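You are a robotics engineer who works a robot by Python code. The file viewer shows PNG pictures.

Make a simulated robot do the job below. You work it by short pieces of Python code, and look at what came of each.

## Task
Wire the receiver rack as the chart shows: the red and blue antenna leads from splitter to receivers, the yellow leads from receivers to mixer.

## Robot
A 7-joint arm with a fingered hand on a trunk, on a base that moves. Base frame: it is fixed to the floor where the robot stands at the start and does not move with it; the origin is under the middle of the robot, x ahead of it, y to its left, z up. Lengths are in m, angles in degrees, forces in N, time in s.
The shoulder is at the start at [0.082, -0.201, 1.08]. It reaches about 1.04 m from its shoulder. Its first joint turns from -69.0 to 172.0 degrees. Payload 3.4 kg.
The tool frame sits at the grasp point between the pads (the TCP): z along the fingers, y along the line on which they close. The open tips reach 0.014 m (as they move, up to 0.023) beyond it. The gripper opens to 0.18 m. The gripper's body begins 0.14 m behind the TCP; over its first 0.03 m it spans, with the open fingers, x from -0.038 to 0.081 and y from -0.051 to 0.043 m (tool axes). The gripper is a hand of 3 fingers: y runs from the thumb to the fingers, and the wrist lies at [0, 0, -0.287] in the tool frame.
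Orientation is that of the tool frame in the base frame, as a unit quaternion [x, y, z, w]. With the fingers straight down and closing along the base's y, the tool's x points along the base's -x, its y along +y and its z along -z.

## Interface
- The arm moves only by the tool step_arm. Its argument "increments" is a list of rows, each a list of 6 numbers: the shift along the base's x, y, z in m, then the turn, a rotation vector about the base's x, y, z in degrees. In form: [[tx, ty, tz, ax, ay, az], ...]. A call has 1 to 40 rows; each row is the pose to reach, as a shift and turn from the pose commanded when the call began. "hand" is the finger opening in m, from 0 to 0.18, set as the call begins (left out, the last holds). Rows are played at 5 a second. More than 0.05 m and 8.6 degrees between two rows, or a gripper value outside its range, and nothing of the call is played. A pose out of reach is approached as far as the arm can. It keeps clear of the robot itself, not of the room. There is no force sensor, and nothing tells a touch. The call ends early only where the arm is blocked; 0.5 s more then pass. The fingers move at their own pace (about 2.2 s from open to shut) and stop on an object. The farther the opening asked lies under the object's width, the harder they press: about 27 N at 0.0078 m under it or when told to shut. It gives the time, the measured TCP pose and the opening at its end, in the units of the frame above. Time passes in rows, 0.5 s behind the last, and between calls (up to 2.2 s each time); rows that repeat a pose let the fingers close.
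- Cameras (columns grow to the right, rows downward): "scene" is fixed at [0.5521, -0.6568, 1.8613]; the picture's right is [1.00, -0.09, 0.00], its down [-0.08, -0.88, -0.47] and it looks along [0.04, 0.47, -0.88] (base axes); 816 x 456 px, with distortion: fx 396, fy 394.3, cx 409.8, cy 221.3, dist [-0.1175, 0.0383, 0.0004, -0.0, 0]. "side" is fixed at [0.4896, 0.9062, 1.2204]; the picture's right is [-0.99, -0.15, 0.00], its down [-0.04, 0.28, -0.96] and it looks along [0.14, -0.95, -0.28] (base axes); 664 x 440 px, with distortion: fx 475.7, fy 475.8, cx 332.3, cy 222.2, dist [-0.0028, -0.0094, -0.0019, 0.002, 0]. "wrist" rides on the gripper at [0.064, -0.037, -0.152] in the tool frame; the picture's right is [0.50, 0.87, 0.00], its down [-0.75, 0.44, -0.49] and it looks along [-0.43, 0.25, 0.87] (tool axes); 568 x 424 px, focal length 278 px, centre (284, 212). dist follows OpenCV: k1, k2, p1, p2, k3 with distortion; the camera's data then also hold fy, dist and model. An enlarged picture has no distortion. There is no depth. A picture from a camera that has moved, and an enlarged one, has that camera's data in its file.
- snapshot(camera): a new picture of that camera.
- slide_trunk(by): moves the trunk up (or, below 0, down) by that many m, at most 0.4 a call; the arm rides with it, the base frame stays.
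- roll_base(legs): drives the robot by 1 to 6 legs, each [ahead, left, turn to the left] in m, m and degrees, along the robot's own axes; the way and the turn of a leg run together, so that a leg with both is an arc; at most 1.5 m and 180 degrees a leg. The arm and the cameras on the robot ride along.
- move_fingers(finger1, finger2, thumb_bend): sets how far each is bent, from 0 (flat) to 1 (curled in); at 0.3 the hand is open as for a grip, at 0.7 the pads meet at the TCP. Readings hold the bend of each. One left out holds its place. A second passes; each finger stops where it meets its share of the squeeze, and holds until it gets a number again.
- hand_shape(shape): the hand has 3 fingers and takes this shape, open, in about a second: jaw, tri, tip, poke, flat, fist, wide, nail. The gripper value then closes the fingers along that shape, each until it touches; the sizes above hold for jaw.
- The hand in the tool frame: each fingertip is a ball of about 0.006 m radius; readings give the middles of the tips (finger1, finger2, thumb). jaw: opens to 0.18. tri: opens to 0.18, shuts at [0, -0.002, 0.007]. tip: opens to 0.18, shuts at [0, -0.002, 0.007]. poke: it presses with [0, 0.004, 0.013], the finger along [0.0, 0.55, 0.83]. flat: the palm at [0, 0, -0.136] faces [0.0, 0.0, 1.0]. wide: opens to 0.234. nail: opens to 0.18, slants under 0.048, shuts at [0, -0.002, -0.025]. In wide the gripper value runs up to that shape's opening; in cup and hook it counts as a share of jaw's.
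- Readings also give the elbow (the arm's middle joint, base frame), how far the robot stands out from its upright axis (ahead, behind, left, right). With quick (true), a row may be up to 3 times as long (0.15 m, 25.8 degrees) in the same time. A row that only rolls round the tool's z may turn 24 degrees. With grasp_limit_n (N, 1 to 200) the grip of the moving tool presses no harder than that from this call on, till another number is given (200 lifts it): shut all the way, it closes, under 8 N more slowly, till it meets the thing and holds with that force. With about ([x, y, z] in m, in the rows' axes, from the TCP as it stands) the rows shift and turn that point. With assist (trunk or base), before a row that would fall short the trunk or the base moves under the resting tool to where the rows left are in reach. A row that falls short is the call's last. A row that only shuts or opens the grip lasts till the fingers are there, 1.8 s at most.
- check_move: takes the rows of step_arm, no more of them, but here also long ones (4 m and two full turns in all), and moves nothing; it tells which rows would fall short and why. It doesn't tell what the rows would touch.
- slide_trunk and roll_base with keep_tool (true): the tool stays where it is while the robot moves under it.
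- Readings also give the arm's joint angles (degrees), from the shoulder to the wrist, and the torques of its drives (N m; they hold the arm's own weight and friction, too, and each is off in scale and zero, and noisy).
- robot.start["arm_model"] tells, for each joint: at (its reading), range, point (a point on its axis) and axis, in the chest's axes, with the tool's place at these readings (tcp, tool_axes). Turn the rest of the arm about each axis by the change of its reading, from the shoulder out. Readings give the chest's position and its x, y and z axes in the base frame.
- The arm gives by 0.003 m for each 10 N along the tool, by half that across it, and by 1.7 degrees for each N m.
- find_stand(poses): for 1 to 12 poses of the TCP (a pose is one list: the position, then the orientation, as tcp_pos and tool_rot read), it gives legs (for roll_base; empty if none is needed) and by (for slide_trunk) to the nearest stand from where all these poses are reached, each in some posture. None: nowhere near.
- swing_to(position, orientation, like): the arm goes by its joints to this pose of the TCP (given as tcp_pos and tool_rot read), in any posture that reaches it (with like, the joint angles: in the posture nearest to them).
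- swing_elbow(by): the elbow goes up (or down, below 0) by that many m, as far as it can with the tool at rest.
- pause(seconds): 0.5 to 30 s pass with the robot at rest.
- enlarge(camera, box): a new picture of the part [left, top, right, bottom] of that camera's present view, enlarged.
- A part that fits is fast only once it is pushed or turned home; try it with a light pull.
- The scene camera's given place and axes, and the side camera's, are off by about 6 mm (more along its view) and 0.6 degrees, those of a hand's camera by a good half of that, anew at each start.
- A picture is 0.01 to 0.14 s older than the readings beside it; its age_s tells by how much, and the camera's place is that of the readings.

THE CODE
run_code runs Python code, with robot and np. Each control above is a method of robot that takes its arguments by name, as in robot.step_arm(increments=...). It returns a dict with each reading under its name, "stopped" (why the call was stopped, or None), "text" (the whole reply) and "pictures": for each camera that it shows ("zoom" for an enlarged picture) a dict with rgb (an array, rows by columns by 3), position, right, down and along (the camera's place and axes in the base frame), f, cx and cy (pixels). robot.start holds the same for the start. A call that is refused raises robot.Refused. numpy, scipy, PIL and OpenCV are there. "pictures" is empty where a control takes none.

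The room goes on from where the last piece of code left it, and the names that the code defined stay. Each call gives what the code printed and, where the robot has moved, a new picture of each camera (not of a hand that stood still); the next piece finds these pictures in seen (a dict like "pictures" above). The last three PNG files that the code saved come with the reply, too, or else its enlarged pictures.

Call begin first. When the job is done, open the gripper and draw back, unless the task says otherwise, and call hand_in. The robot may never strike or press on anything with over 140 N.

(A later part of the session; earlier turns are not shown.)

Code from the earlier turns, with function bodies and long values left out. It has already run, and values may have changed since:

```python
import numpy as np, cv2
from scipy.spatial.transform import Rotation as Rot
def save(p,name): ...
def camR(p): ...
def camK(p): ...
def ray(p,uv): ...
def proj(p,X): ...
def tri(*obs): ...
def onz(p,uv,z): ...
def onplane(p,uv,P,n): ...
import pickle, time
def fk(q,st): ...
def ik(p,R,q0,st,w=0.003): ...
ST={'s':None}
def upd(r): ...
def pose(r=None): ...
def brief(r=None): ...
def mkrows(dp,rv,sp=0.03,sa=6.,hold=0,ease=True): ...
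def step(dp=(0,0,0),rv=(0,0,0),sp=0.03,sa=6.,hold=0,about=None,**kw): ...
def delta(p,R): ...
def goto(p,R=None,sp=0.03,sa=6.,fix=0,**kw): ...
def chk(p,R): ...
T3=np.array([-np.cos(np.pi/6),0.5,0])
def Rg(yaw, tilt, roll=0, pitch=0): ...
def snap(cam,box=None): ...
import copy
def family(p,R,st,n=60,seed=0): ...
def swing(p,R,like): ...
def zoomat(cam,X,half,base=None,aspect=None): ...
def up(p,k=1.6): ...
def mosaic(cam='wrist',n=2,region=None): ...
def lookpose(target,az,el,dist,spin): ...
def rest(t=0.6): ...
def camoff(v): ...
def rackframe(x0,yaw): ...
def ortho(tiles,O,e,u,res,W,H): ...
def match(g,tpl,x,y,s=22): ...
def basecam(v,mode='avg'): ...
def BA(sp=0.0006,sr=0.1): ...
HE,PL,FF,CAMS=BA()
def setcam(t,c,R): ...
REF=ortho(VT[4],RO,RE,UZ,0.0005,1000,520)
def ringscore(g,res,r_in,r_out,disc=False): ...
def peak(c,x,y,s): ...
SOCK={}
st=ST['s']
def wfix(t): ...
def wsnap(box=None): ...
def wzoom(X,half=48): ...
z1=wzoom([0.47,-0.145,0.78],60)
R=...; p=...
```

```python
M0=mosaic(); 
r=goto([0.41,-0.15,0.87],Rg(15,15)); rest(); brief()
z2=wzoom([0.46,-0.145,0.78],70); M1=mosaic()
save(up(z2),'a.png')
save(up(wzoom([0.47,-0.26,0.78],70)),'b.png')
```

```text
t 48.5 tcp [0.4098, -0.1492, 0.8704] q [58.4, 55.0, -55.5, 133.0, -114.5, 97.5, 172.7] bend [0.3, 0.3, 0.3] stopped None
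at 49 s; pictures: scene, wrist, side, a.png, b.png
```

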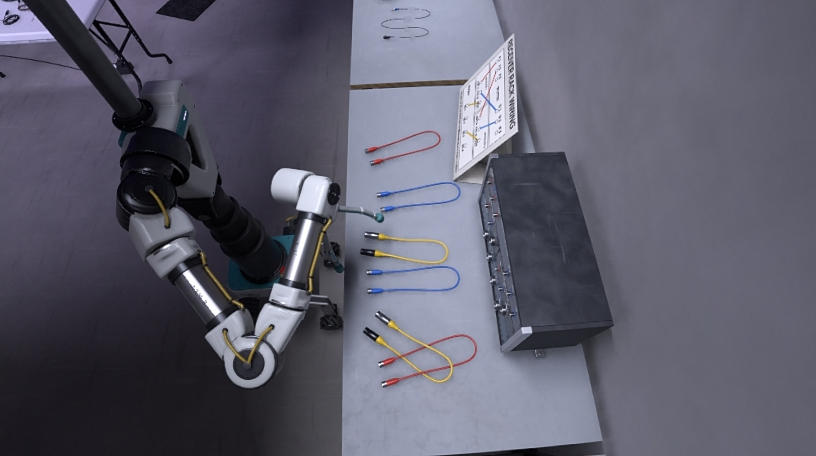

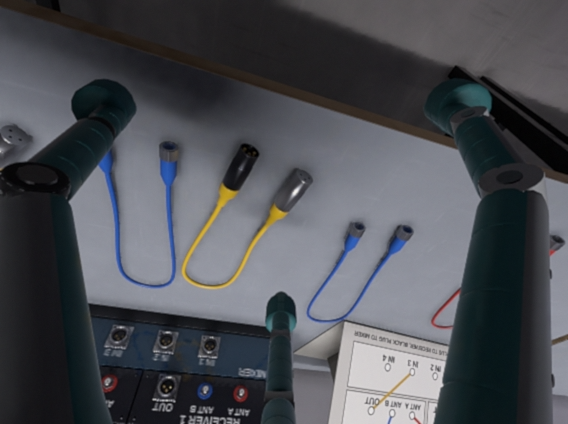

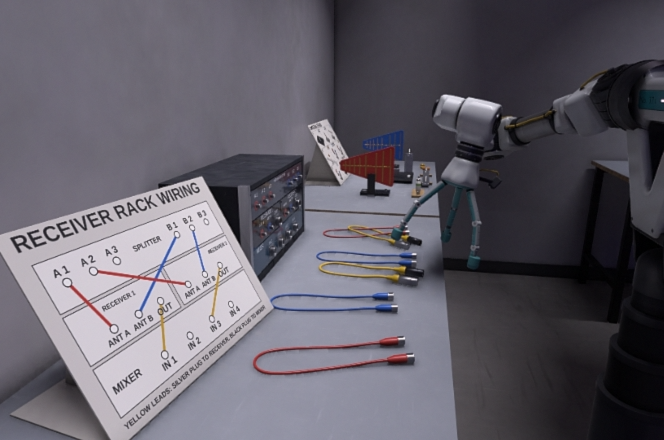

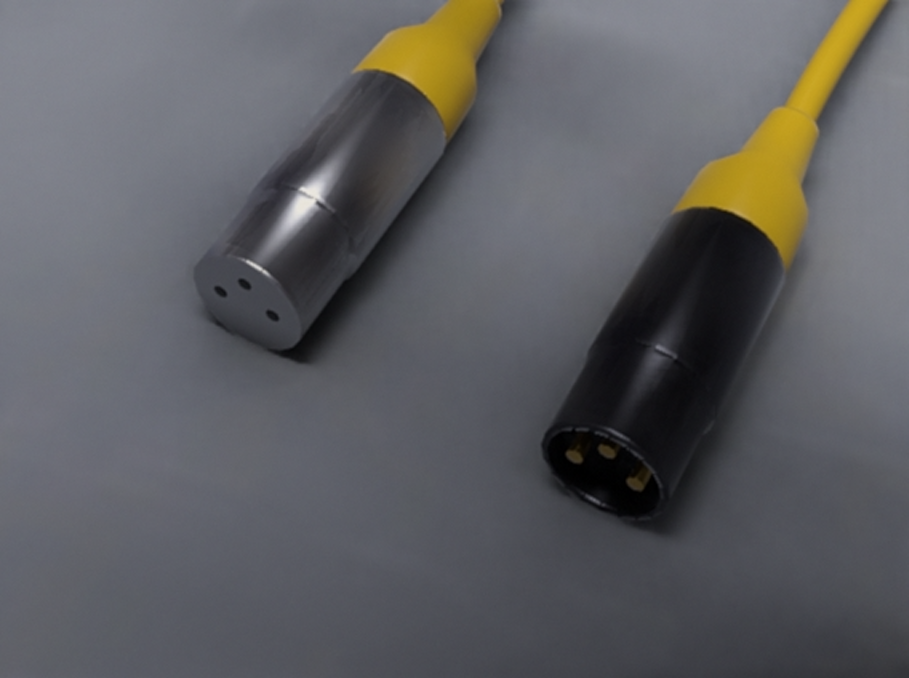

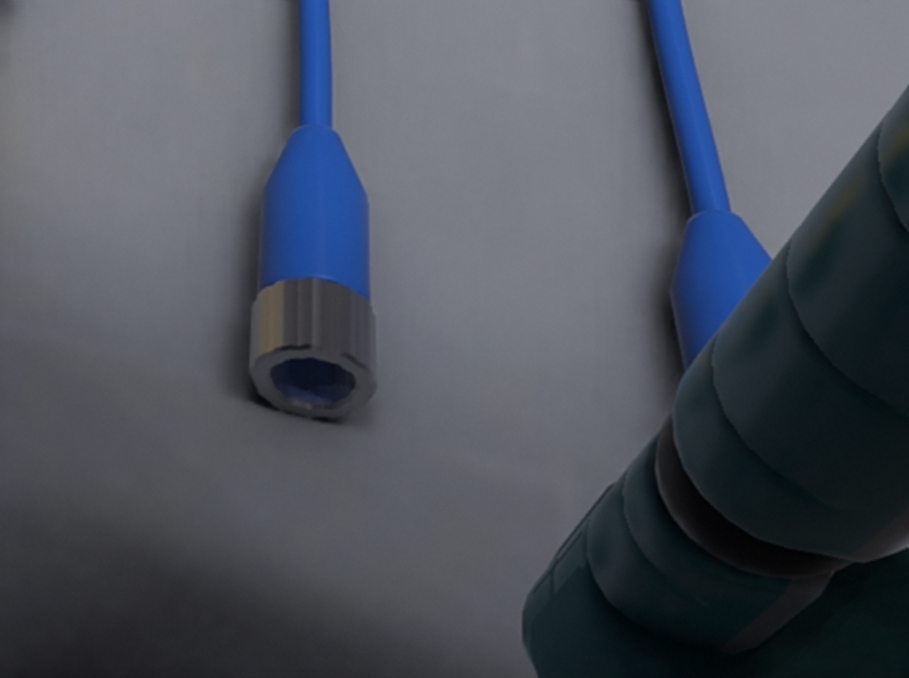

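```python
def U(p,x,y,k=1.6):
    H,W=p['rgb'].shape[:2];return (W-x/k,H-y/k)
print(tri((z1,U(z1,372,181.5)),(z2,U(z2,248,303))))
print(tri((z1,U(z1,249,460)),(z2,U(z2,605,474))))
def wtiles(M): return [wfix(t) for t in M['tiles']]
def top(tiles,cx,cy,z,res,W,H):
    # picture: right = -y, up = +x
    return ortho(tiles,np.array([cx,cy,z]),np.array([0,-1.,0]),np.array([1.,0,0]),res,W,H)
A=[top(wtiles(M),0.56,-0.12,0.780,0.0005,800,600) for M in (M0,M1)]
save(np.vstack([np.hstack(A)]),'a.png')
save(top([z1],0.48,-0.145,0.783,0.000125,900,900),'b.png')
```

```text
(array([ 0.451 , -0.1167,  0.7897]), [0.0004, 0.0004])
(array([ 0.4365, -0.1709,  0.7894]), [0.0003, 0.0003])
at 49 s; pictures: a.png, b.png
```

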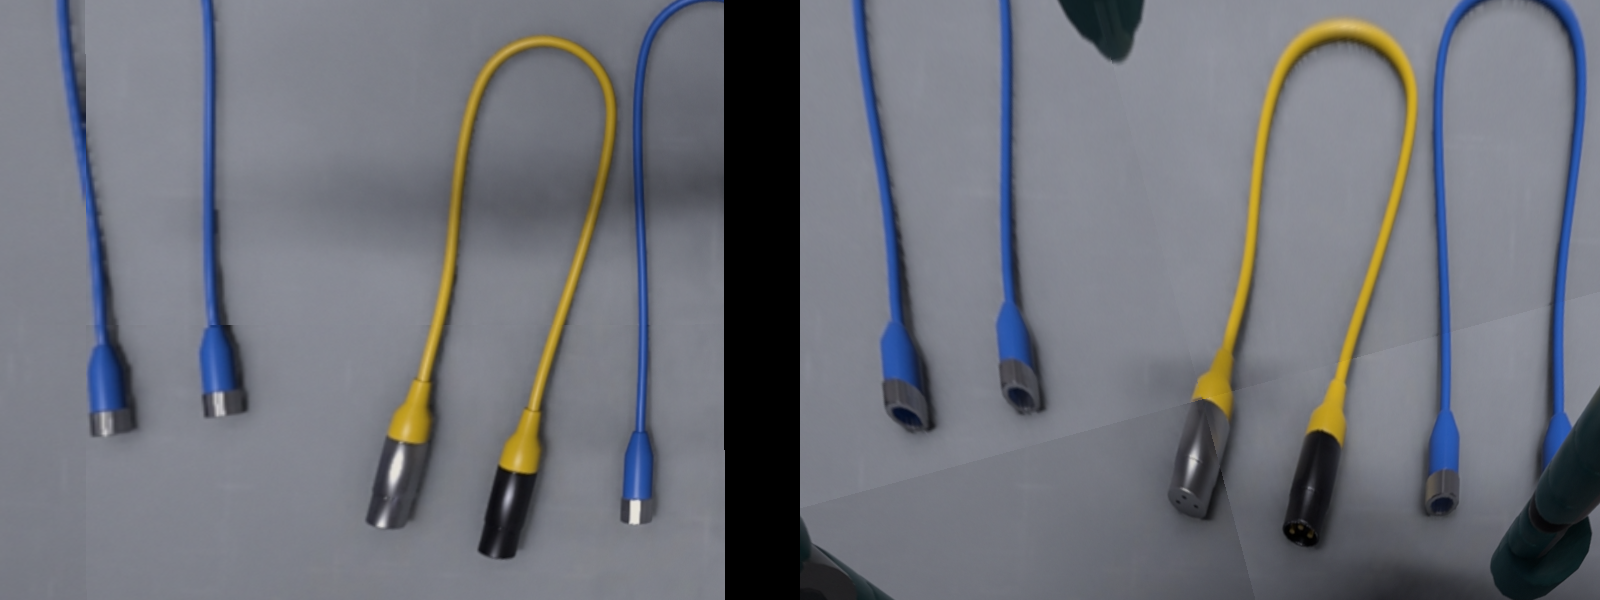

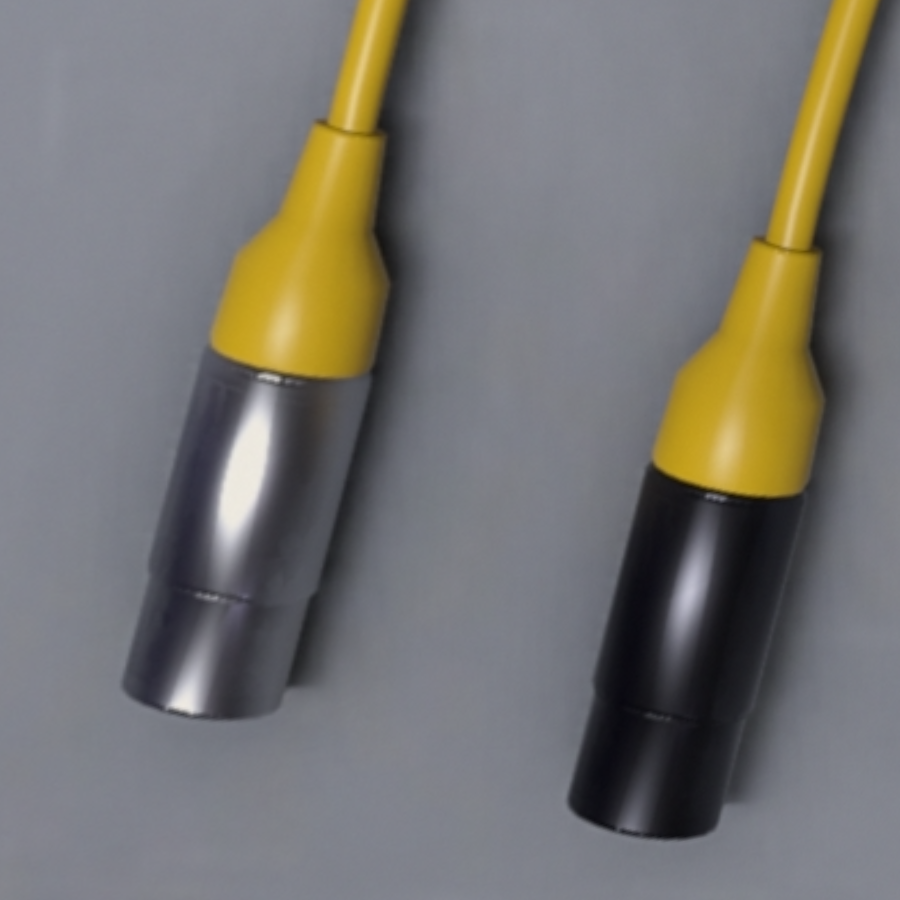

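```python
TZ=0.780
r=goto([0.56,-0.1,0.95],Rg(0,45)) if 'every row' in chk([0.56,-0.1,0.95],Rg(0,45)) else goto([0.56,-0.1,0.95],Rg(15,45))
brief()
def fing(f1=None,f2=None,th=None):
    kw={k:float(v) for k,v in dict(finger1=f1,finger2=f2,thumb_bend=th).items() if v is not None}
    return upd(robot.move_fingers(**kw))
TAB=[]
for b in [0.45,0.55,0.6,0.63,0.66,0.68,0.70,0.75,0.85]:
    r=fing(f2=b); r=rest(0.5); t=np.array(r['fingertips'][1]); TAB.append((b,np.hypot(t[0],t[1])*np.sign(t@T3),t[2])); print(b,r['bend'],t,TAB[-1])
r=fing(0.65,0.66,0.65); r=rest(); print(r['text'])
save(zoomat('side',pose()[0]+[0,0,0.03],70),'a.png')
save(up(wzoom(pose()[0],90)),'b.png')
```

```text
t 50.6 tcp [0.5596, -0.1007, 0.9506] q [48.5, 34.7, -38.1, 132.6, -152.2, 107.2, 172.8] bend [0.3, 0.3, 0.3] stopped None
0.45 [0.3, 0.45, 0.3] [-0.054   0.0314  0.007 ] (0.45, np.float64(0.06246567057192294), np.float64(0.007))
0.55 [0.3, 0.55, 0.3] [-0.0353  0.0201  0.0067] (0.55, np.float64(0.04062142291943993), np.float64(0.0067))
0.6 [0.3, 0.6, 0.3] [-0.0253  0.0145  0.0067] (0.6, np.float64(0.029160589843142747), np.float64(0.0067))
0.63 [0.3, 0.63, 0.3] [-0.0196  0.0112  0.0072] (0.63, np.float64(0.02257432169523594), np.float64(0.0072))
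0.66 [0.3, 0.66, 0.3] [-0.0129  0.0082  0.0071] (0.66, np.float64(0.015285614151874958), np.float64(0.0071))
0.68 [0.3, 0.68, 0.3] [-0.0104  0.006   0.0066] (0.68, np.float64(0.012006664815842907), np.float64(0.0066))
0.7 [0.3, 0.7, 0.3] [-0.0058  0.005   0.0073] (0.7, np.float64(0.007657675887630658), np.float64(0.0073))
0.75 [0.3, 0.75, 0.3] [ 0.0076 -0.0037 -0.0014] (0.75, np.float64(-0.008452810183601665), np.float64(-0.0014))
0.85 [0.3, 0.85, 0.3] [ 0.0267 -0.0152 -0.0265] (0.85, np.float64(-0.030723443817384795), np.float64(-0.0265))
clock: 65.7
tcp_pos: [0.5596, -0.1006, 0.9506]
tool_rot: [0.24, 0.893, 0.1, 0.366]
finger_gap: 0.0161
shape: fingers
bend: [0.65, 0.66, 0.65]
fingertips: [[0.016, 0.0095, 0.0086], [-0.0143, 0.0088, 0.0071], [-0.0001, -0.0181, 0.0084]]
joint angles: [48.4, 34.8, -38.1, 132.6, -152.2, 107.2, 172.8]
joint torques: [17.12, 2.45, 5.94, 1.8, 0.07, -0.42, -0.08]
elbow: [0.2895, -0.4047, 0.9809]
trunk travel left (down, up): [-0.305, 0.237]
robot x, y, heading: [-0.0001, 0.001, 0.1]
stands out: [0.584, 0.255, 0.235, 0.491]
chest position: [0.0233, -0.004, 1.1973]
chest axes: [[0.9975, 0.0003, -0.0706], [0.0, 1.0, 0.0037], [0.0706, -0.0037, 0.9975]]
at 66 s; pictures: scene, wrist, side, a.png, b.png
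```

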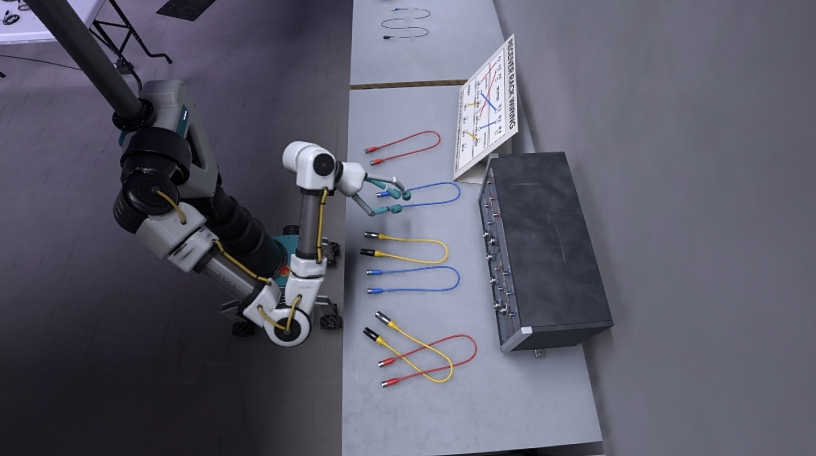

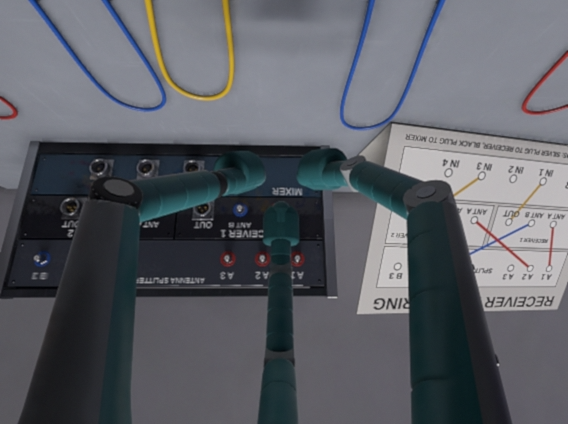

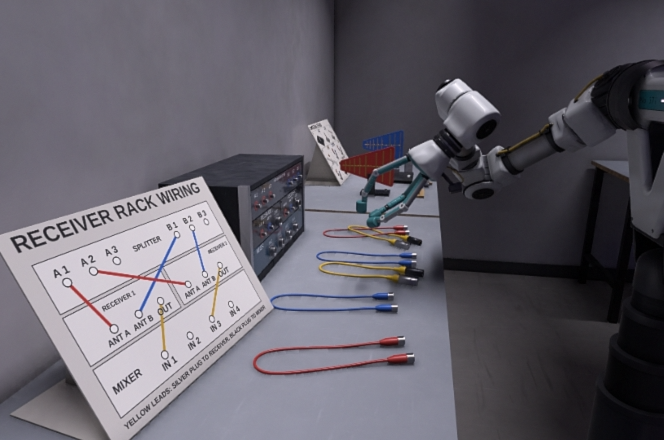

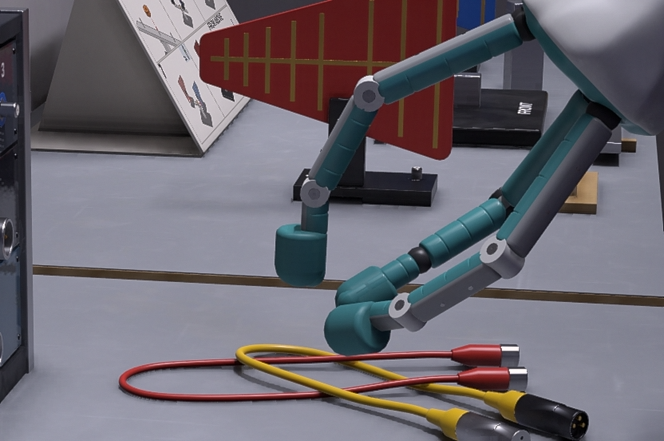

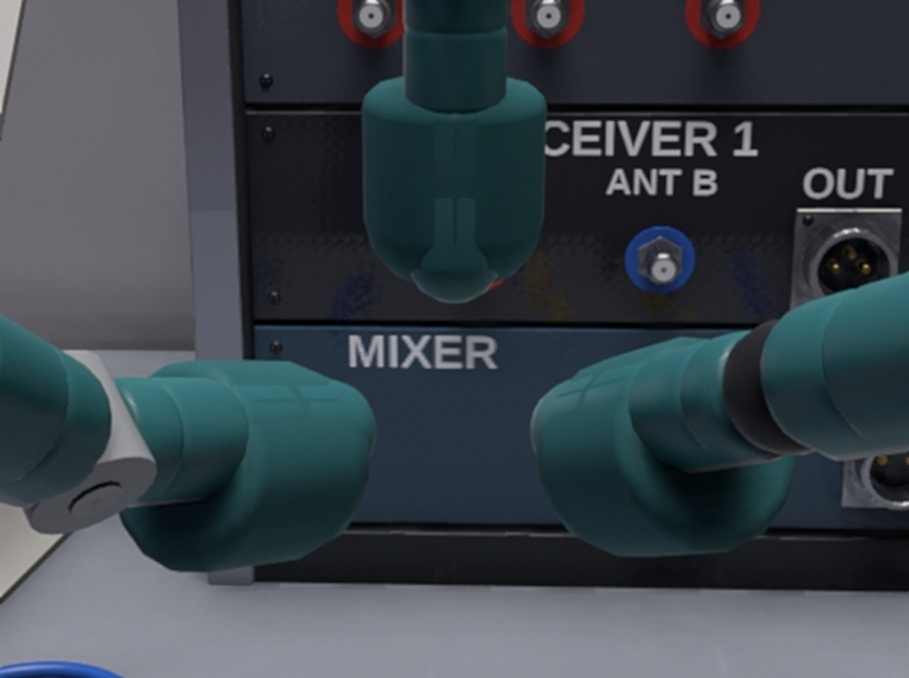

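```python
def tips(r=None):
    r=r or ST['s'];p,R=pose(r);return p+np.array(r['fingertips'])@R.T
R=Rg(10,40)
PIN=np.array([0,0,0.0075])-T3*0.009
p=np.array([0.575,-0.08,TZ+0.03])-R@PIN
print(chk(p,R)); r=goto(p,R,fix=1); rest(); brief(); print(tips())
z0=pose()[0][2];cum=0
for k in range(14):
    d=0.006 if k<2 else 0.001; cum+=d
    r=step([0,0,-d],hold=1)
    print(round(cum*1000),'lag',round((pose()[0][2]-(z0-cum))*1000,1),'tips h',((tips()[:,2]-TZ)*1000).round(1),r['bend'],r['joint torques'])
    if pose()[0][2]-(z0-cum)>0.0022: break
save(zoomat('side',pose()[0],56),'a.png')
save(up(wzoom(pose()[0],90)),'b.png')
```

```text
every row is in reach
fingertips at the last pose, as now bent (base frame): [[0.573, -0.064, 0.809], [0.594, -0.077, 0.826], [0.579, -0.095, 0.809]]
t 69.3 tcp [0.5773, -0.0788, 0.8221] q [38.8, 37.6, -43.6, 121.4, -153.6, 85.6, 163.5] bend [0.65, 0.66, 0.65] stopped None
[[ 0.573  -0.0631  0.8096]
 [ 0.5944 -0.0753  0.8274]
 [ 0.5785 -0.0946  0.81  ]]
6 lag -0.7 tips h [22.9 40.7 23.3] [0.65, 0.66, 0.65] [16.21, 3.01, 6.21, 4.07, 0.22, -0.57, -0.07]
12 lag 0.7 tips h [18.3 36.1 18.7] [0.65, 0.66, 0.65] [15.96, 2.68, 6.29, 4.14, 0.24, -0.55, -0.07]
13 lag 0.0 tips h [16.6 34.4 17. ] [0.65, 0.66, 0.65] [16.07, 2.79, 6.24, 4.35, 0.21, -0.42, -0.05]
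14 lag -0.1 tips h [15.5 33.3 15.9] [0.65, 0.66, 0.65] [15.95, 2.82, 6.1, 4.18, 0.21, -0.58, -0.09]
15 lag -0.4 tips h [14.2 32.  14.6] [0.65, 0.66, 0.65] [15.71, 2.81, 6.19, 3.99, 0.23, -0.58, -0.07]
16 lag 0.4 tips h [14.  31.8 14.4] [0.65, 0.66, 0.65] [16.22, 2.84, 6.35, 4.34, 0.3, -0.46, -0.09]
17 lag 0.3 tips h [12.9 30.7 13.3] [0.65, 0.66, 0.65] [15.74, 3.16, 6.18, 4.23, 0.21, -0.5, -0.06]
18 lag -0.3 tips h [11.3 29.1 11.7] [0.65, 0.66, 0.65] [15.74, 2.76, 6.01, 4.14, 0.22, -0.59, -0.05]
19 lag -0.5 tips h [10.1 27.9 10.5] [0.65, 0.66, 0.65] [15.85, 2.79, 6.28, 4.05, 0.22, -0.58, -0.05]
20 lag 0.2 tips h [ 9.8 27.6 10.2] [0.65, 0.66, 0.65] [15.77, 2.86, 6.26, 4.37, 0.24, -0.46, -0.06]
21 lag -0.9 tips h [ 7.7 25.5  8.1] [0.65, 0.66, 0.65] [15.61, 2.77, 6.2, 4.22, 0.23, -0.58, -0.05]
22 lag -1.1 tips h [ 6.5 24.3  6.9] [0.65, 0.66, 0.65] [15.82, 2.78, 6.12, 4.28, 0.23, -0.59, -0.03]
23 lag 0.5 tips h [ 7.4 24.9  8.8] [0.65, 0.66, 0.65] [15.07, 3.1, 5.55, 3.24, 0.29, 0.07, -0.02]
24 lag 0.4 tips h [ 7.9 23.8  7.7] [0.65, 0.66, 0.64] [13.52, 3.67, 4.77, 3.53, 0.48, 0.26, -0.03]
at 78 s; pictures: scene, wrist, side, a.png, b.png
```

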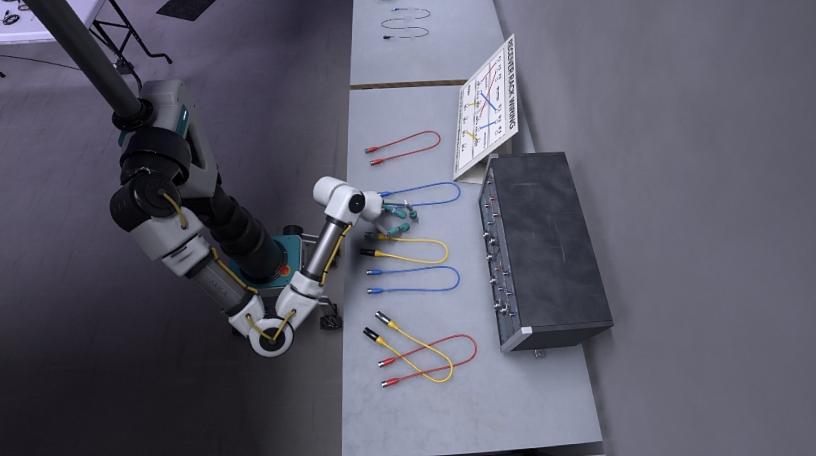

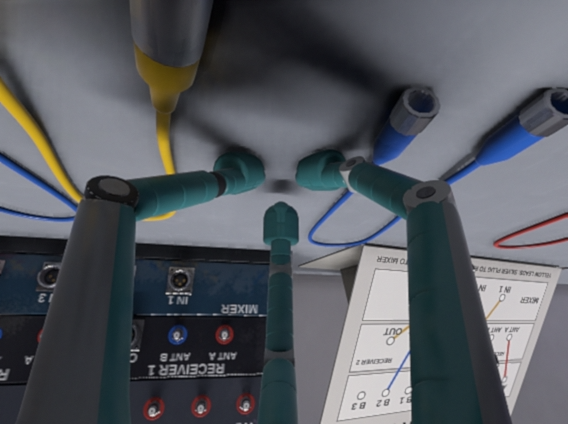

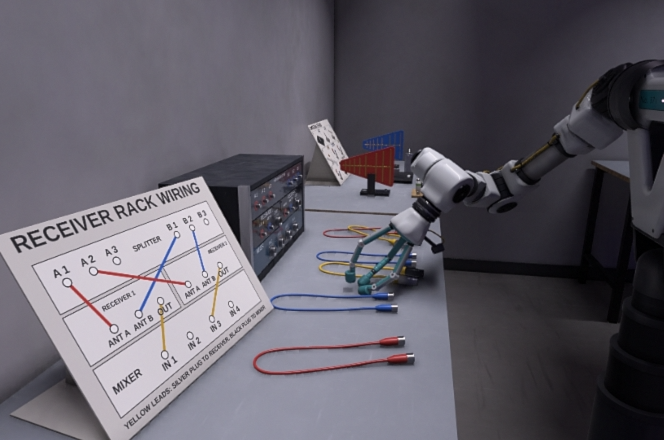

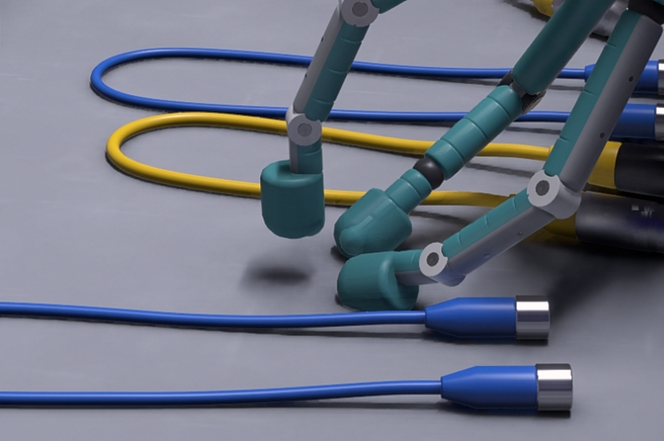

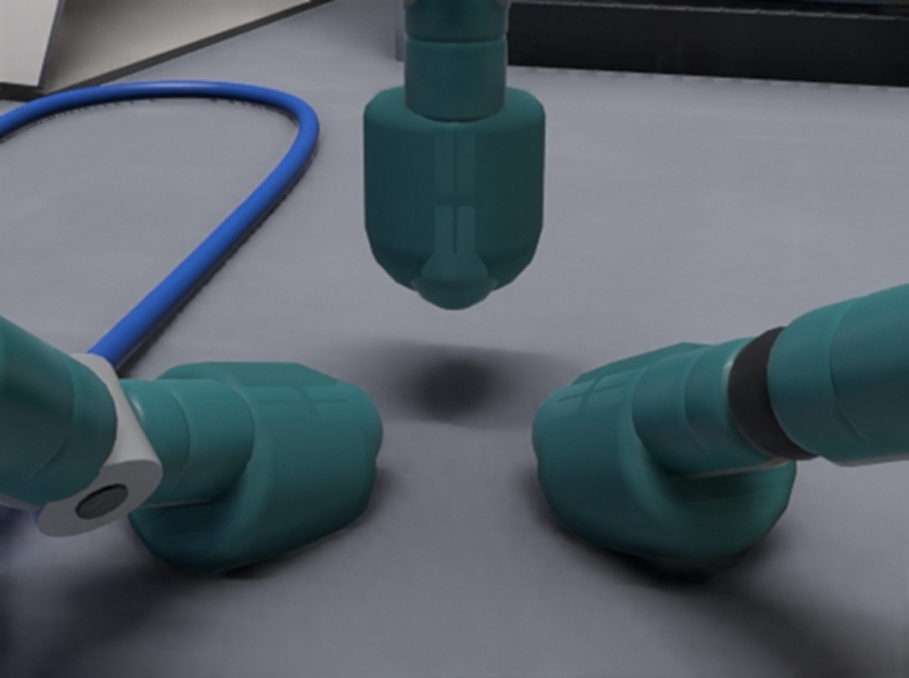

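```python
r=step([0,0,0.15]); brief(); st=ST['s']
def shifted(st,dx=0,dy=0,dz=0):
    s2=copy.deepcopy({k:st[k] for k in ['chest axes','chest position']});s2['chest position']=list(np.array(s2['chest position'])+[dx,dy,dz]);return s2
for dz in [0,0.1]:
  for nm,p,R in [('pick',[0.49,-0.127,0.79],Rg(166,30)),('ins',[0.76,-0.22,0.889],Rg(-2.4,50))]:
    print(dz,nm)
    for q,e in family(np.array(p),R,shifted(st,dz=dz),24):
        if q[0]>0 and q[1]>0: print('   ',q.round(),e.round(2))
```

```text
t 80.5 tcp [0.578, -0.0813, 0.9457] q [50.6, 34.7, -37.4, 124.9, -143.0, 101.0, 162.7] bend [0.65, 0.66, 0.65] stopped None
0 pick
    [  57.   30.  -55.   92.   88. -115. -168.] [ 0.33 -0.37  1.01]
    [  72.   36.  -78.   92.  101. -100. -169.] [ 0.35 -0.4   1.08]
    [ 67.  33. -71.  69. -90. 106. -11.] [ 0.35 -0.38  1.05]
    [ 73.  34. -82.  69. -83. 100. -11.] [ 0.36 -0.39  1.08]
    [ 77.  34. -90.  69. -77.  96. -12.] [ 0.36 -0.39  1.1 ]
    [  93.   32. -119.   71.  -58.   83.  -17.] [ 0.38 -0.38  1.18]
    [  99.   29. -130.   72.  -49.   78.  -20.] [ 0.39 -0.37  1.21]
0 ins
    [ 32.  19. -25. 104.   5. -78. -30.] [ 0.24 -0.31  0.89]
    [ 39.  33. -41. 106.  13. -74. -13.] [ 0.25 -0.39  0.94]
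    [ 63.  49. -77. 107.  21. -64.  12.] [ 0.28 -0.47  1.06]
    [  40.   33.  -23.   99. -158.   74.  147.] [ 0.26 -0.4   0.95]
    [  45.   39.  -32.   98. -154.   71.  155.] [ 0.27 -0.43  0.98]
    [  65.   48.  -62.   97. -146.   63.  172.] [ 0.29 -0.47  1.08]
    [  65.   48.  -62.   97. -146.   63.  172.] [ 0.29 -0.47  1.08]
    [  65.   48.  -62.   97. -146.   63.  172.] [ 0.29 -0.47  1.08]
    [  89.   49.  -95.   96. -140.   54. -172.] [ 0.32 -0.47  1.17]
    [  89.   49.  -95.   96. -140.   54. -172.] [ 0.32 -0.47  1.17]
    [  93.   49. -100.   96. -139.   52. -169.] [ 0.32 -0.47  1.19]
    [ 110.   42. -125.   95. -136.   44. -155.] [ 0.34 -0.44  1.27]
0.1 pick
    [  52.   25.  -51.   60. -112.  108.  -20.] [ 0.32 -0.34  1.07]
    [ 59.  28. -68.  59. -98. 100. -18.] [ 0.34 -0.36  1.11]
    [ 65.  30. -81.  59. -88.  95. -18.] [ 0.35 -0.36  1.13]
    [  87.   26. -129.   62.  -51.   73.  -25.] [ 0.39 -0.34  1.24]
    [  92.   22. -141.   63.  -40.   69.  -29.] [ 0.4  -0.33  1.26]
0.1 ins
    [ 24.   8. -16.  95.  -3. -65. -39.] [ 0.2  -0.25  0.95]
    [ 25.  16. -24.  96.  -0. -64. -30.] [ 0.2  -0.29  0.96]
    [ 27.  22. -31.  97.   2. -64. -22.] [ 0.21 -0.33  0.98]
    [ 49.  44. -70.  98.  10. -57.  12.] [ 0.26 -0.44  1.09]
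    [  34.   32.  -26.   92. -162.   61.  149.] [ 0.23 -0.39  1.02]
    [  40.   38.  -37.   92. -159.   59.  158.] [ 0.25 -0.42  1.06]
    [  53.   44.  -58.   91. -155.   56.  172.] [ 0.27 -0.45  1.12]
    [  53.   44.  -58.   91. -155.   56.  172.] [ 0.27 -0.45  1.12]
    [  53.   44.  -58.   91. -155.   56.  172.] [ 0.27 -0.45  1.12]
    [  72.   47.  -85.   91. -151.   51. -172.] [ 0.31 -0.46  1.19]
    [  72.   47.  -85.   91. -151.   51. -172.] [ 0.31 -0.46  1.19]
    [  75.   47.  -89.   90. -151.   50. -170.] [ 0.31 -0.46  1.21]
    [  79.   46.  -95.   90. -151.   49. -166.] [ 0.32 -0.46  1.22]
at 80 s; pictures: scene, wrist, side
```

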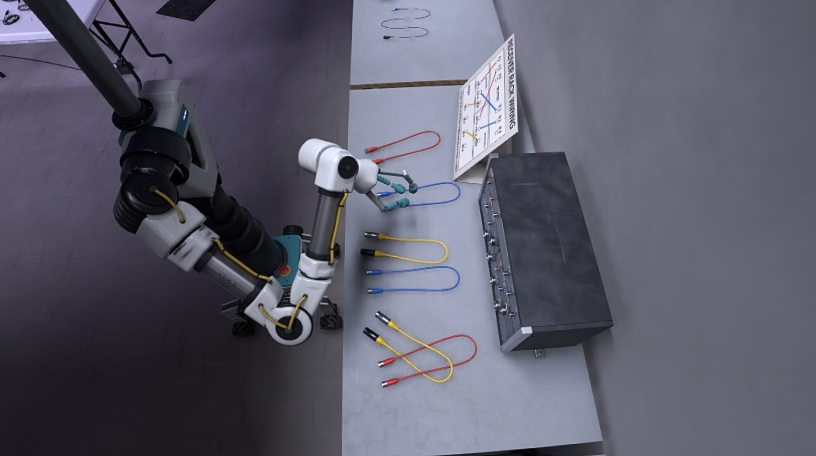

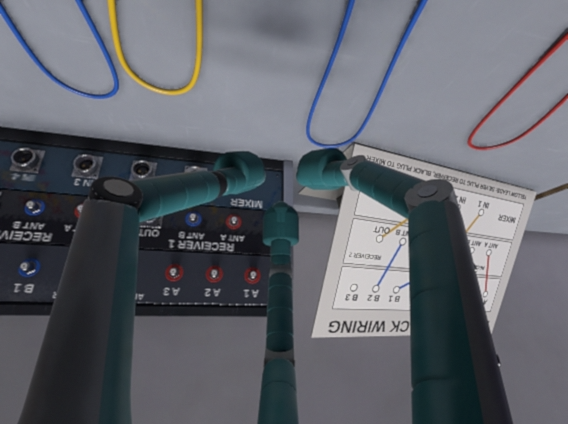

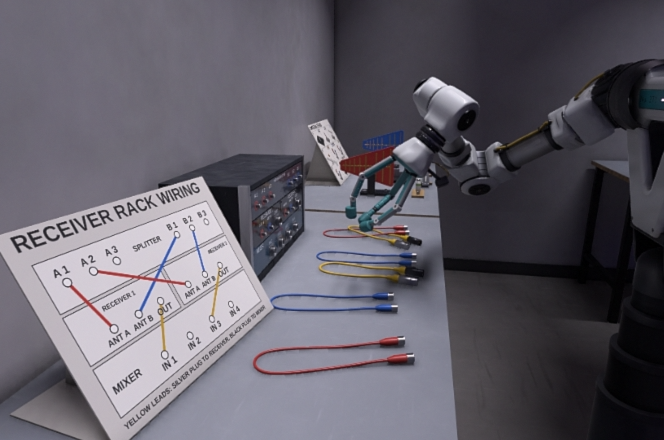

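```python
lib3=r'''
from scipy.optimize import least_squares
from scipy.ndimage import map_coordinates
PROF={'X':dict(seg=[(0.5,9.3,13.5,9.3),(14.5,10,41.5,10),(42.5,9.7,52,9.4),(53,9.,57.5,6.2),(58.5,5.9,71.5,4.3)],circ=[(0,9.3,'f'),(42,10,'m'),(72,4.3,'r')],L=72),
      'F':dict(seg=[(0.5,8.2,11.5,8.2),(12.5,7.3,31.5,7.3),(32.5,7.1,44.5,3.3)],circ=[(0,8.2,'f'),(12,8.2,'s'),(45,3.2,'r')],L=45)}
def hd(yaw,pitch=0):
    y,p=np.radians([yaw,pitch]);return np.array([np.cos(y)*np.cos(p),np.sin(y)*np.cos(p),np.sin(p)])
def ang(d): return np.degrees(np.arctan2(d[1],d[0])),np.degrees(np.arcsin(d[2]/np.linalg.norm(d)))
def pj(v,X):
    Xc=(np.atleast_2d(X)-np.array(v['position']))@camR(v)
    return np.c_[Xc[:,0]/Xc[:,2]*v['f']+v['cx'],Xc[:,1]/Xc[:,2]*v.get('fy',v['f'])+v['cy']]
def plugpts(kind,N,d,c,prof=None):
    P=prof or PROF[kind];out=[];tan=[];ids=[]
    N=np.array(N);w=c-N;w0=w-d*(w@d);D=np.linalg.norm(w0);a=w0/D;b=np.cross(d,a)
    for k,(s0,r0,s1,r1) in enumerate(P['seg']):
        n=max(2,int((s1-s0)/1.5));sl=(r1-r0)/(s1-s0)
        for j in range(n):
            s=(s0+(s1-s0)*(j+.5)/n)*1e-3;r=(r0+(r1-r0)*(j+.5)/n)*1e-3
            ax=(c-(N-s*d))@(-d);cs=(r+sl*ax)/D
            for sg in(1,-1):
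                cc=np.clip(cs,-1,1);u=a*cc+sg*b*np.sqrt(1-cc*cc)
                out.append(N-s*d+r*u);tan.append(-d+sl*u);ids.append((k,abs(cs)<0.97))
    for k,(s,r,ty) in enumerate(P['circ']):
        s*=1e-3;r*=1e-3;front=(c-(N-s*d))@d>0
        for ph in np.radians(np.arange(-180,180,12)+6.):
            u=a*np.cos(ph)+b*np.sin(ph);vis=np.cos(ph)>r/D+0.1
            if ty=='f' and front: vis=True
            out.append(N-s*d+r*u);tan.append(np.cross(d,u));ids.append((100+k,vis))
    return np.array(out),np.array(tan),np.array(ids)
def tealmask(rgb,dil=5):
    h=cv2.cvtColor(np.ascontiguousarray(rgb),cv2.COLOR_RGB2HSV)
    m=((h[...,0]>76)&(h[...,0]<99)&(h[...,1]>70)).astype(np.uint8)
    m=cv2.morphologyEx(m,cv2.MORPH_OPEN,np.ones((3,3),np.uint8))
    return cv2.dilate(m,np.ones((2*dil+1,2*dil+1),np.uint8))>0
def fitplug(kind,N,d,vs,search=(2.0,1.0,0.6,0.4),prior=None,extra=None,quiet=False):
    N=np.array(N,float);yp=np.array(ang(np.array(d,float)));x=np.r_[N*1000,yp];x00=x.copy()
    ims=[cv2.GaussianBlur(np.asarray(v['rgb']).astype(np.float32),(0,0),1.0) for v in vs];ms=[tealmask(v['rgb']) for v in vs]
    for sr in search:
        O=[]
        for v,im,m in zip(vs,ims,ms):
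            c=np.array(v['position']);X,T,I=plugpts(kind,x[:3]/1000,hd(*x[3:]),c)
            uv=pj(v,X);t=pj(v,X+T*1e-4)-uv;t/=np.linalg.norm(t,axis=1)[:,None]+1e-12;nr=np.c_[-t[:,1],t[:,0]]
            ppm=v['f']/np.linalg.norm(c-x[:3]/1000)/1000;k=max(2.,sr*ppm);ss=np.arange(-k-1,k+1.01,0.5);H,W=m.shape
            sel=[];tg=[];wt=[]
            for i in np.where(I[:,1]>0)[0]:
                u0,v0=uv[i]
                if not(3<u0<W-3 and 3<v0<H-3) or m[int(v0),int(u0)]: continue
                q=uv[i]+ss[:,None]*nr[i]-.5
                pr=sum(np.array([map_coordinates(im[...,ch],[q[:,1]+o*t[i,1],q[:,0]+o*t[i,0]],order=1,mode='nearest') for ch in range(3)]) for o in(-1.5,0,1.5))/3
                g=np.linalg.norm(pr[:,2:]-pr[:,:-2],axis=0);gw=g*np.exp(-.5*(ss[1:-1]/k)**2);j=int(gw.argmax())
                if j==0 or j==len(g)-1 or g[j]<2.5 or g[j]<max(g[j-1],g[j+1]): continue
                dj=0.5*(g[j-1]-g[j+1])/(g[j-1]-2*g[j]+g[j+1]-1e-9)
                e=uv[i]+(ss[1+j]+dj*.5)*nr[i]
                if m[int(np.clip(e[1],0,H-1)),int(np.clip(e[0],0,W-1))]: continue
                sel.append(i);tg.append(e);wt.append(min(1,g[j]/10))
            O.append((v,np.array(sel,int),np.array(tg).reshape(-1,2),nr[sel],np.array(wt),ppm))
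        def f(x):
            res=[]
            for v,sel,tg,nr,wt,ppm in O:
                X,_,_=plugpts(kind,x[:3]/1000,hd(*x[3:]),np.array(v['position']))
                res.append(((pj(v,X[sel])-tg)*nr).sum(1)*wt/ppm/max(0.15,sr/4) if len(sel) else [])
            res.append((x-x00)/np.array(prior if prior is not None else [10,10,10,15,15]))
            if extra: res.append(extra(x[:3]/1000,hd(*x[3:])))
            return np.concatenate(res)
        s=least_squares(f,x,loss='cauchy',max_nfev=15);x=s.x
    sd=np.sqrt(np.diag(np.linalg.inv(s.jac.T@s.jac)))
    if not quiet: print('fit N',(x[:3]/1000).round(4),'yaw,pitch',x[3:].round(1),'sd',sd.round(2),'n',[len(o[1]) for o in O],'inl',int((np.abs(s.fun)<1.5).sum()))
    return x[:3]/1000,hd(*x[3:])
def overlay(v,kind,N,d,k=1.6,flip=None,marks=()):
    flip=(v.get('cam')=='wrist') if flip is None else flip
    im=cv2.resize(np.asarray(v['rgb']),None,fx=k,fy=k,interpolation=cv2.INTER_CUBIC).copy()
    if kind:
        X,T,I=plugpts(kind,N,d,np.array(v['position']))
        for u in pj(v,X[I[:,1]>0])*k-.5: cv2.circle(im,(int(u[0]*8),int(u[1]*8)),9,(0,255,0),-1,cv2.LINE_AA,3)
    for M in marks:
        for u in pj(v,M)*k-.5: cv2.circle(im,(int(u[0]*8),int(u[1]*8)),10,(255,0,255),-1,cv2.LINE_AA,3)
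    return im[::-1,::-1].copy() if flip else im
'''
open('lib3.py','w').write(lib3);exec(lib3)
Ns,ds=fitplug('X',[0.451,-0.1167,0.7897],hd(165.7),[z1,z2])
Nb,db=fitplug('X',[0.4365,-0.1709,0.7894],hd(165.7),[z1,z2])
save(np.hstack([overlay(z1,'X',Ns,ds),overlay(z2,'X',Ns,ds)]),'a.png')
save(np.hstack([overlay(z1,'X',Nb,db),overlay(z2,'X',Nb,db)]),'b.png')
```

```text
fit N [ 0.4513 -0.1168  0.79  ] yaw,pitch [165.5   0.9] sd [0.06 0.07 0.11 0.11 0.21] n [44, 38] inl 78
fit N [ 0.4368 -0.1705  0.7891] yaw,pitch [165.2  -0.6] sd [0.05 0.06 0.13 0.08 0.18] n [45, 49] inl 80
at 80 s; pictures: a.png, b.png
```

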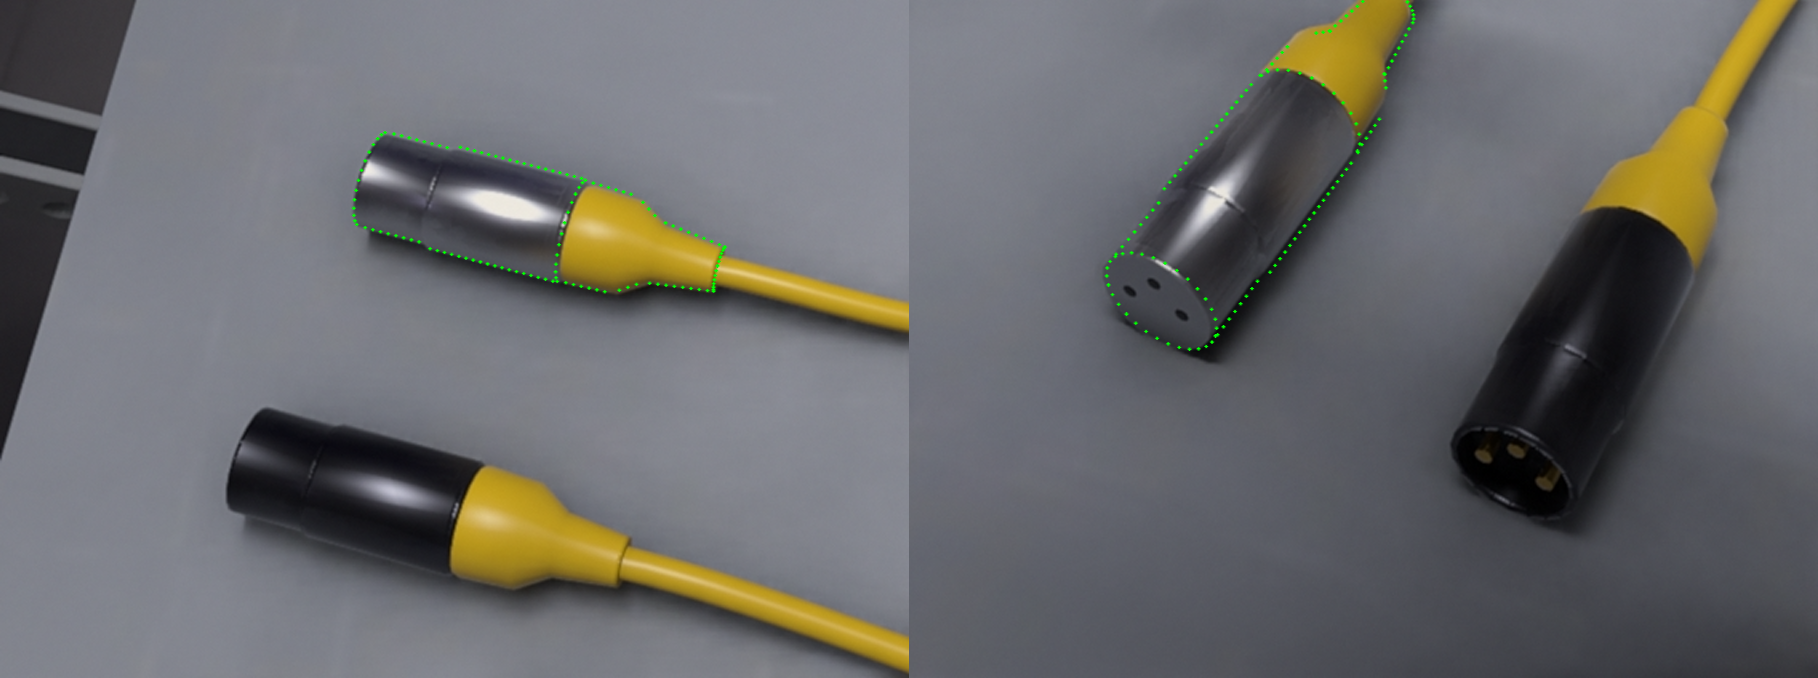

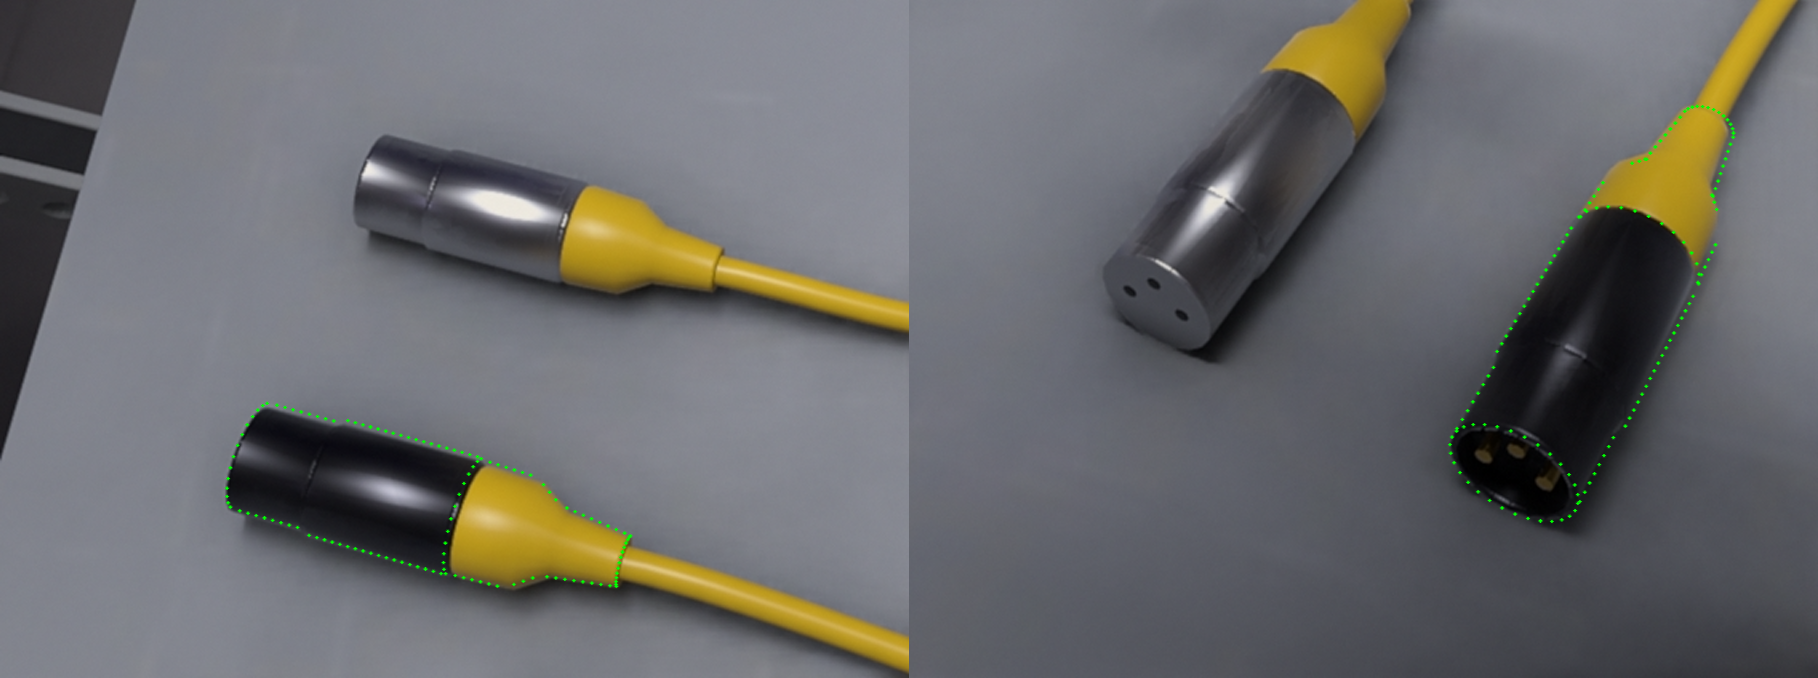

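```python
def profview(v,N,d,L=80):
    c=np.array(v['position']);w=c-N;w0=w-d*(w@d);a=w0/np.linalg.norm(w0);b=np.cross(d,a)
    im=ortho([v],N-d*(L/2-5)*1e-3,-d,b,0.00005,L*20,560).copy()
    for s in range(0,L-5,5): cv2.line(im,(100+s*20,0),(100+s*20,25),(255,255,255),1);cv2.putText(im,str(s),(100+s*20+3,22),0,.5,(255,255,255))
    return im
im=profview(z1,Nb,db);im2=profview(z1,Ns,ds)
save(np.vstack([im,im2]),'a.png')
g=cv2.GaussianBlur(im.astype(np.float32),(0,0),2)
gy=np.linalg.norm(g[2:]-g[:-2],axis=2)
for s in [2,7,12,16,25,40,44,48,52,54,56,58,60,65,70,74]:
    col=gy[:,100+s*20-3:100+s*20+4].mean(1);a=col[40:250].argmax()+41;b=col[310:520].argmax()+311
    print(s,(b-a)*0.025,((a+b)/2-280)*0.05)
```

```text
2 9.075000000000001 0.625
7 8.85 0.4
12 9.125 0.675
16 9.450000000000001 0.35000000000000003
25 5.375 -3.825
40 9.600000000000001 0.2
44 9.425 0.375
48 9.225 0.375
52 9.025 0.375
54 8.9 0.4
56 7.8500000000000005 0.45
58 6.675000000000001 0.375
60 5.550000000000001 0.4
65 4.925000000000001 0.325
70 4.325 0.225
74 2.6500000000000004 0.2
at 80 s; pictures: a.png
```

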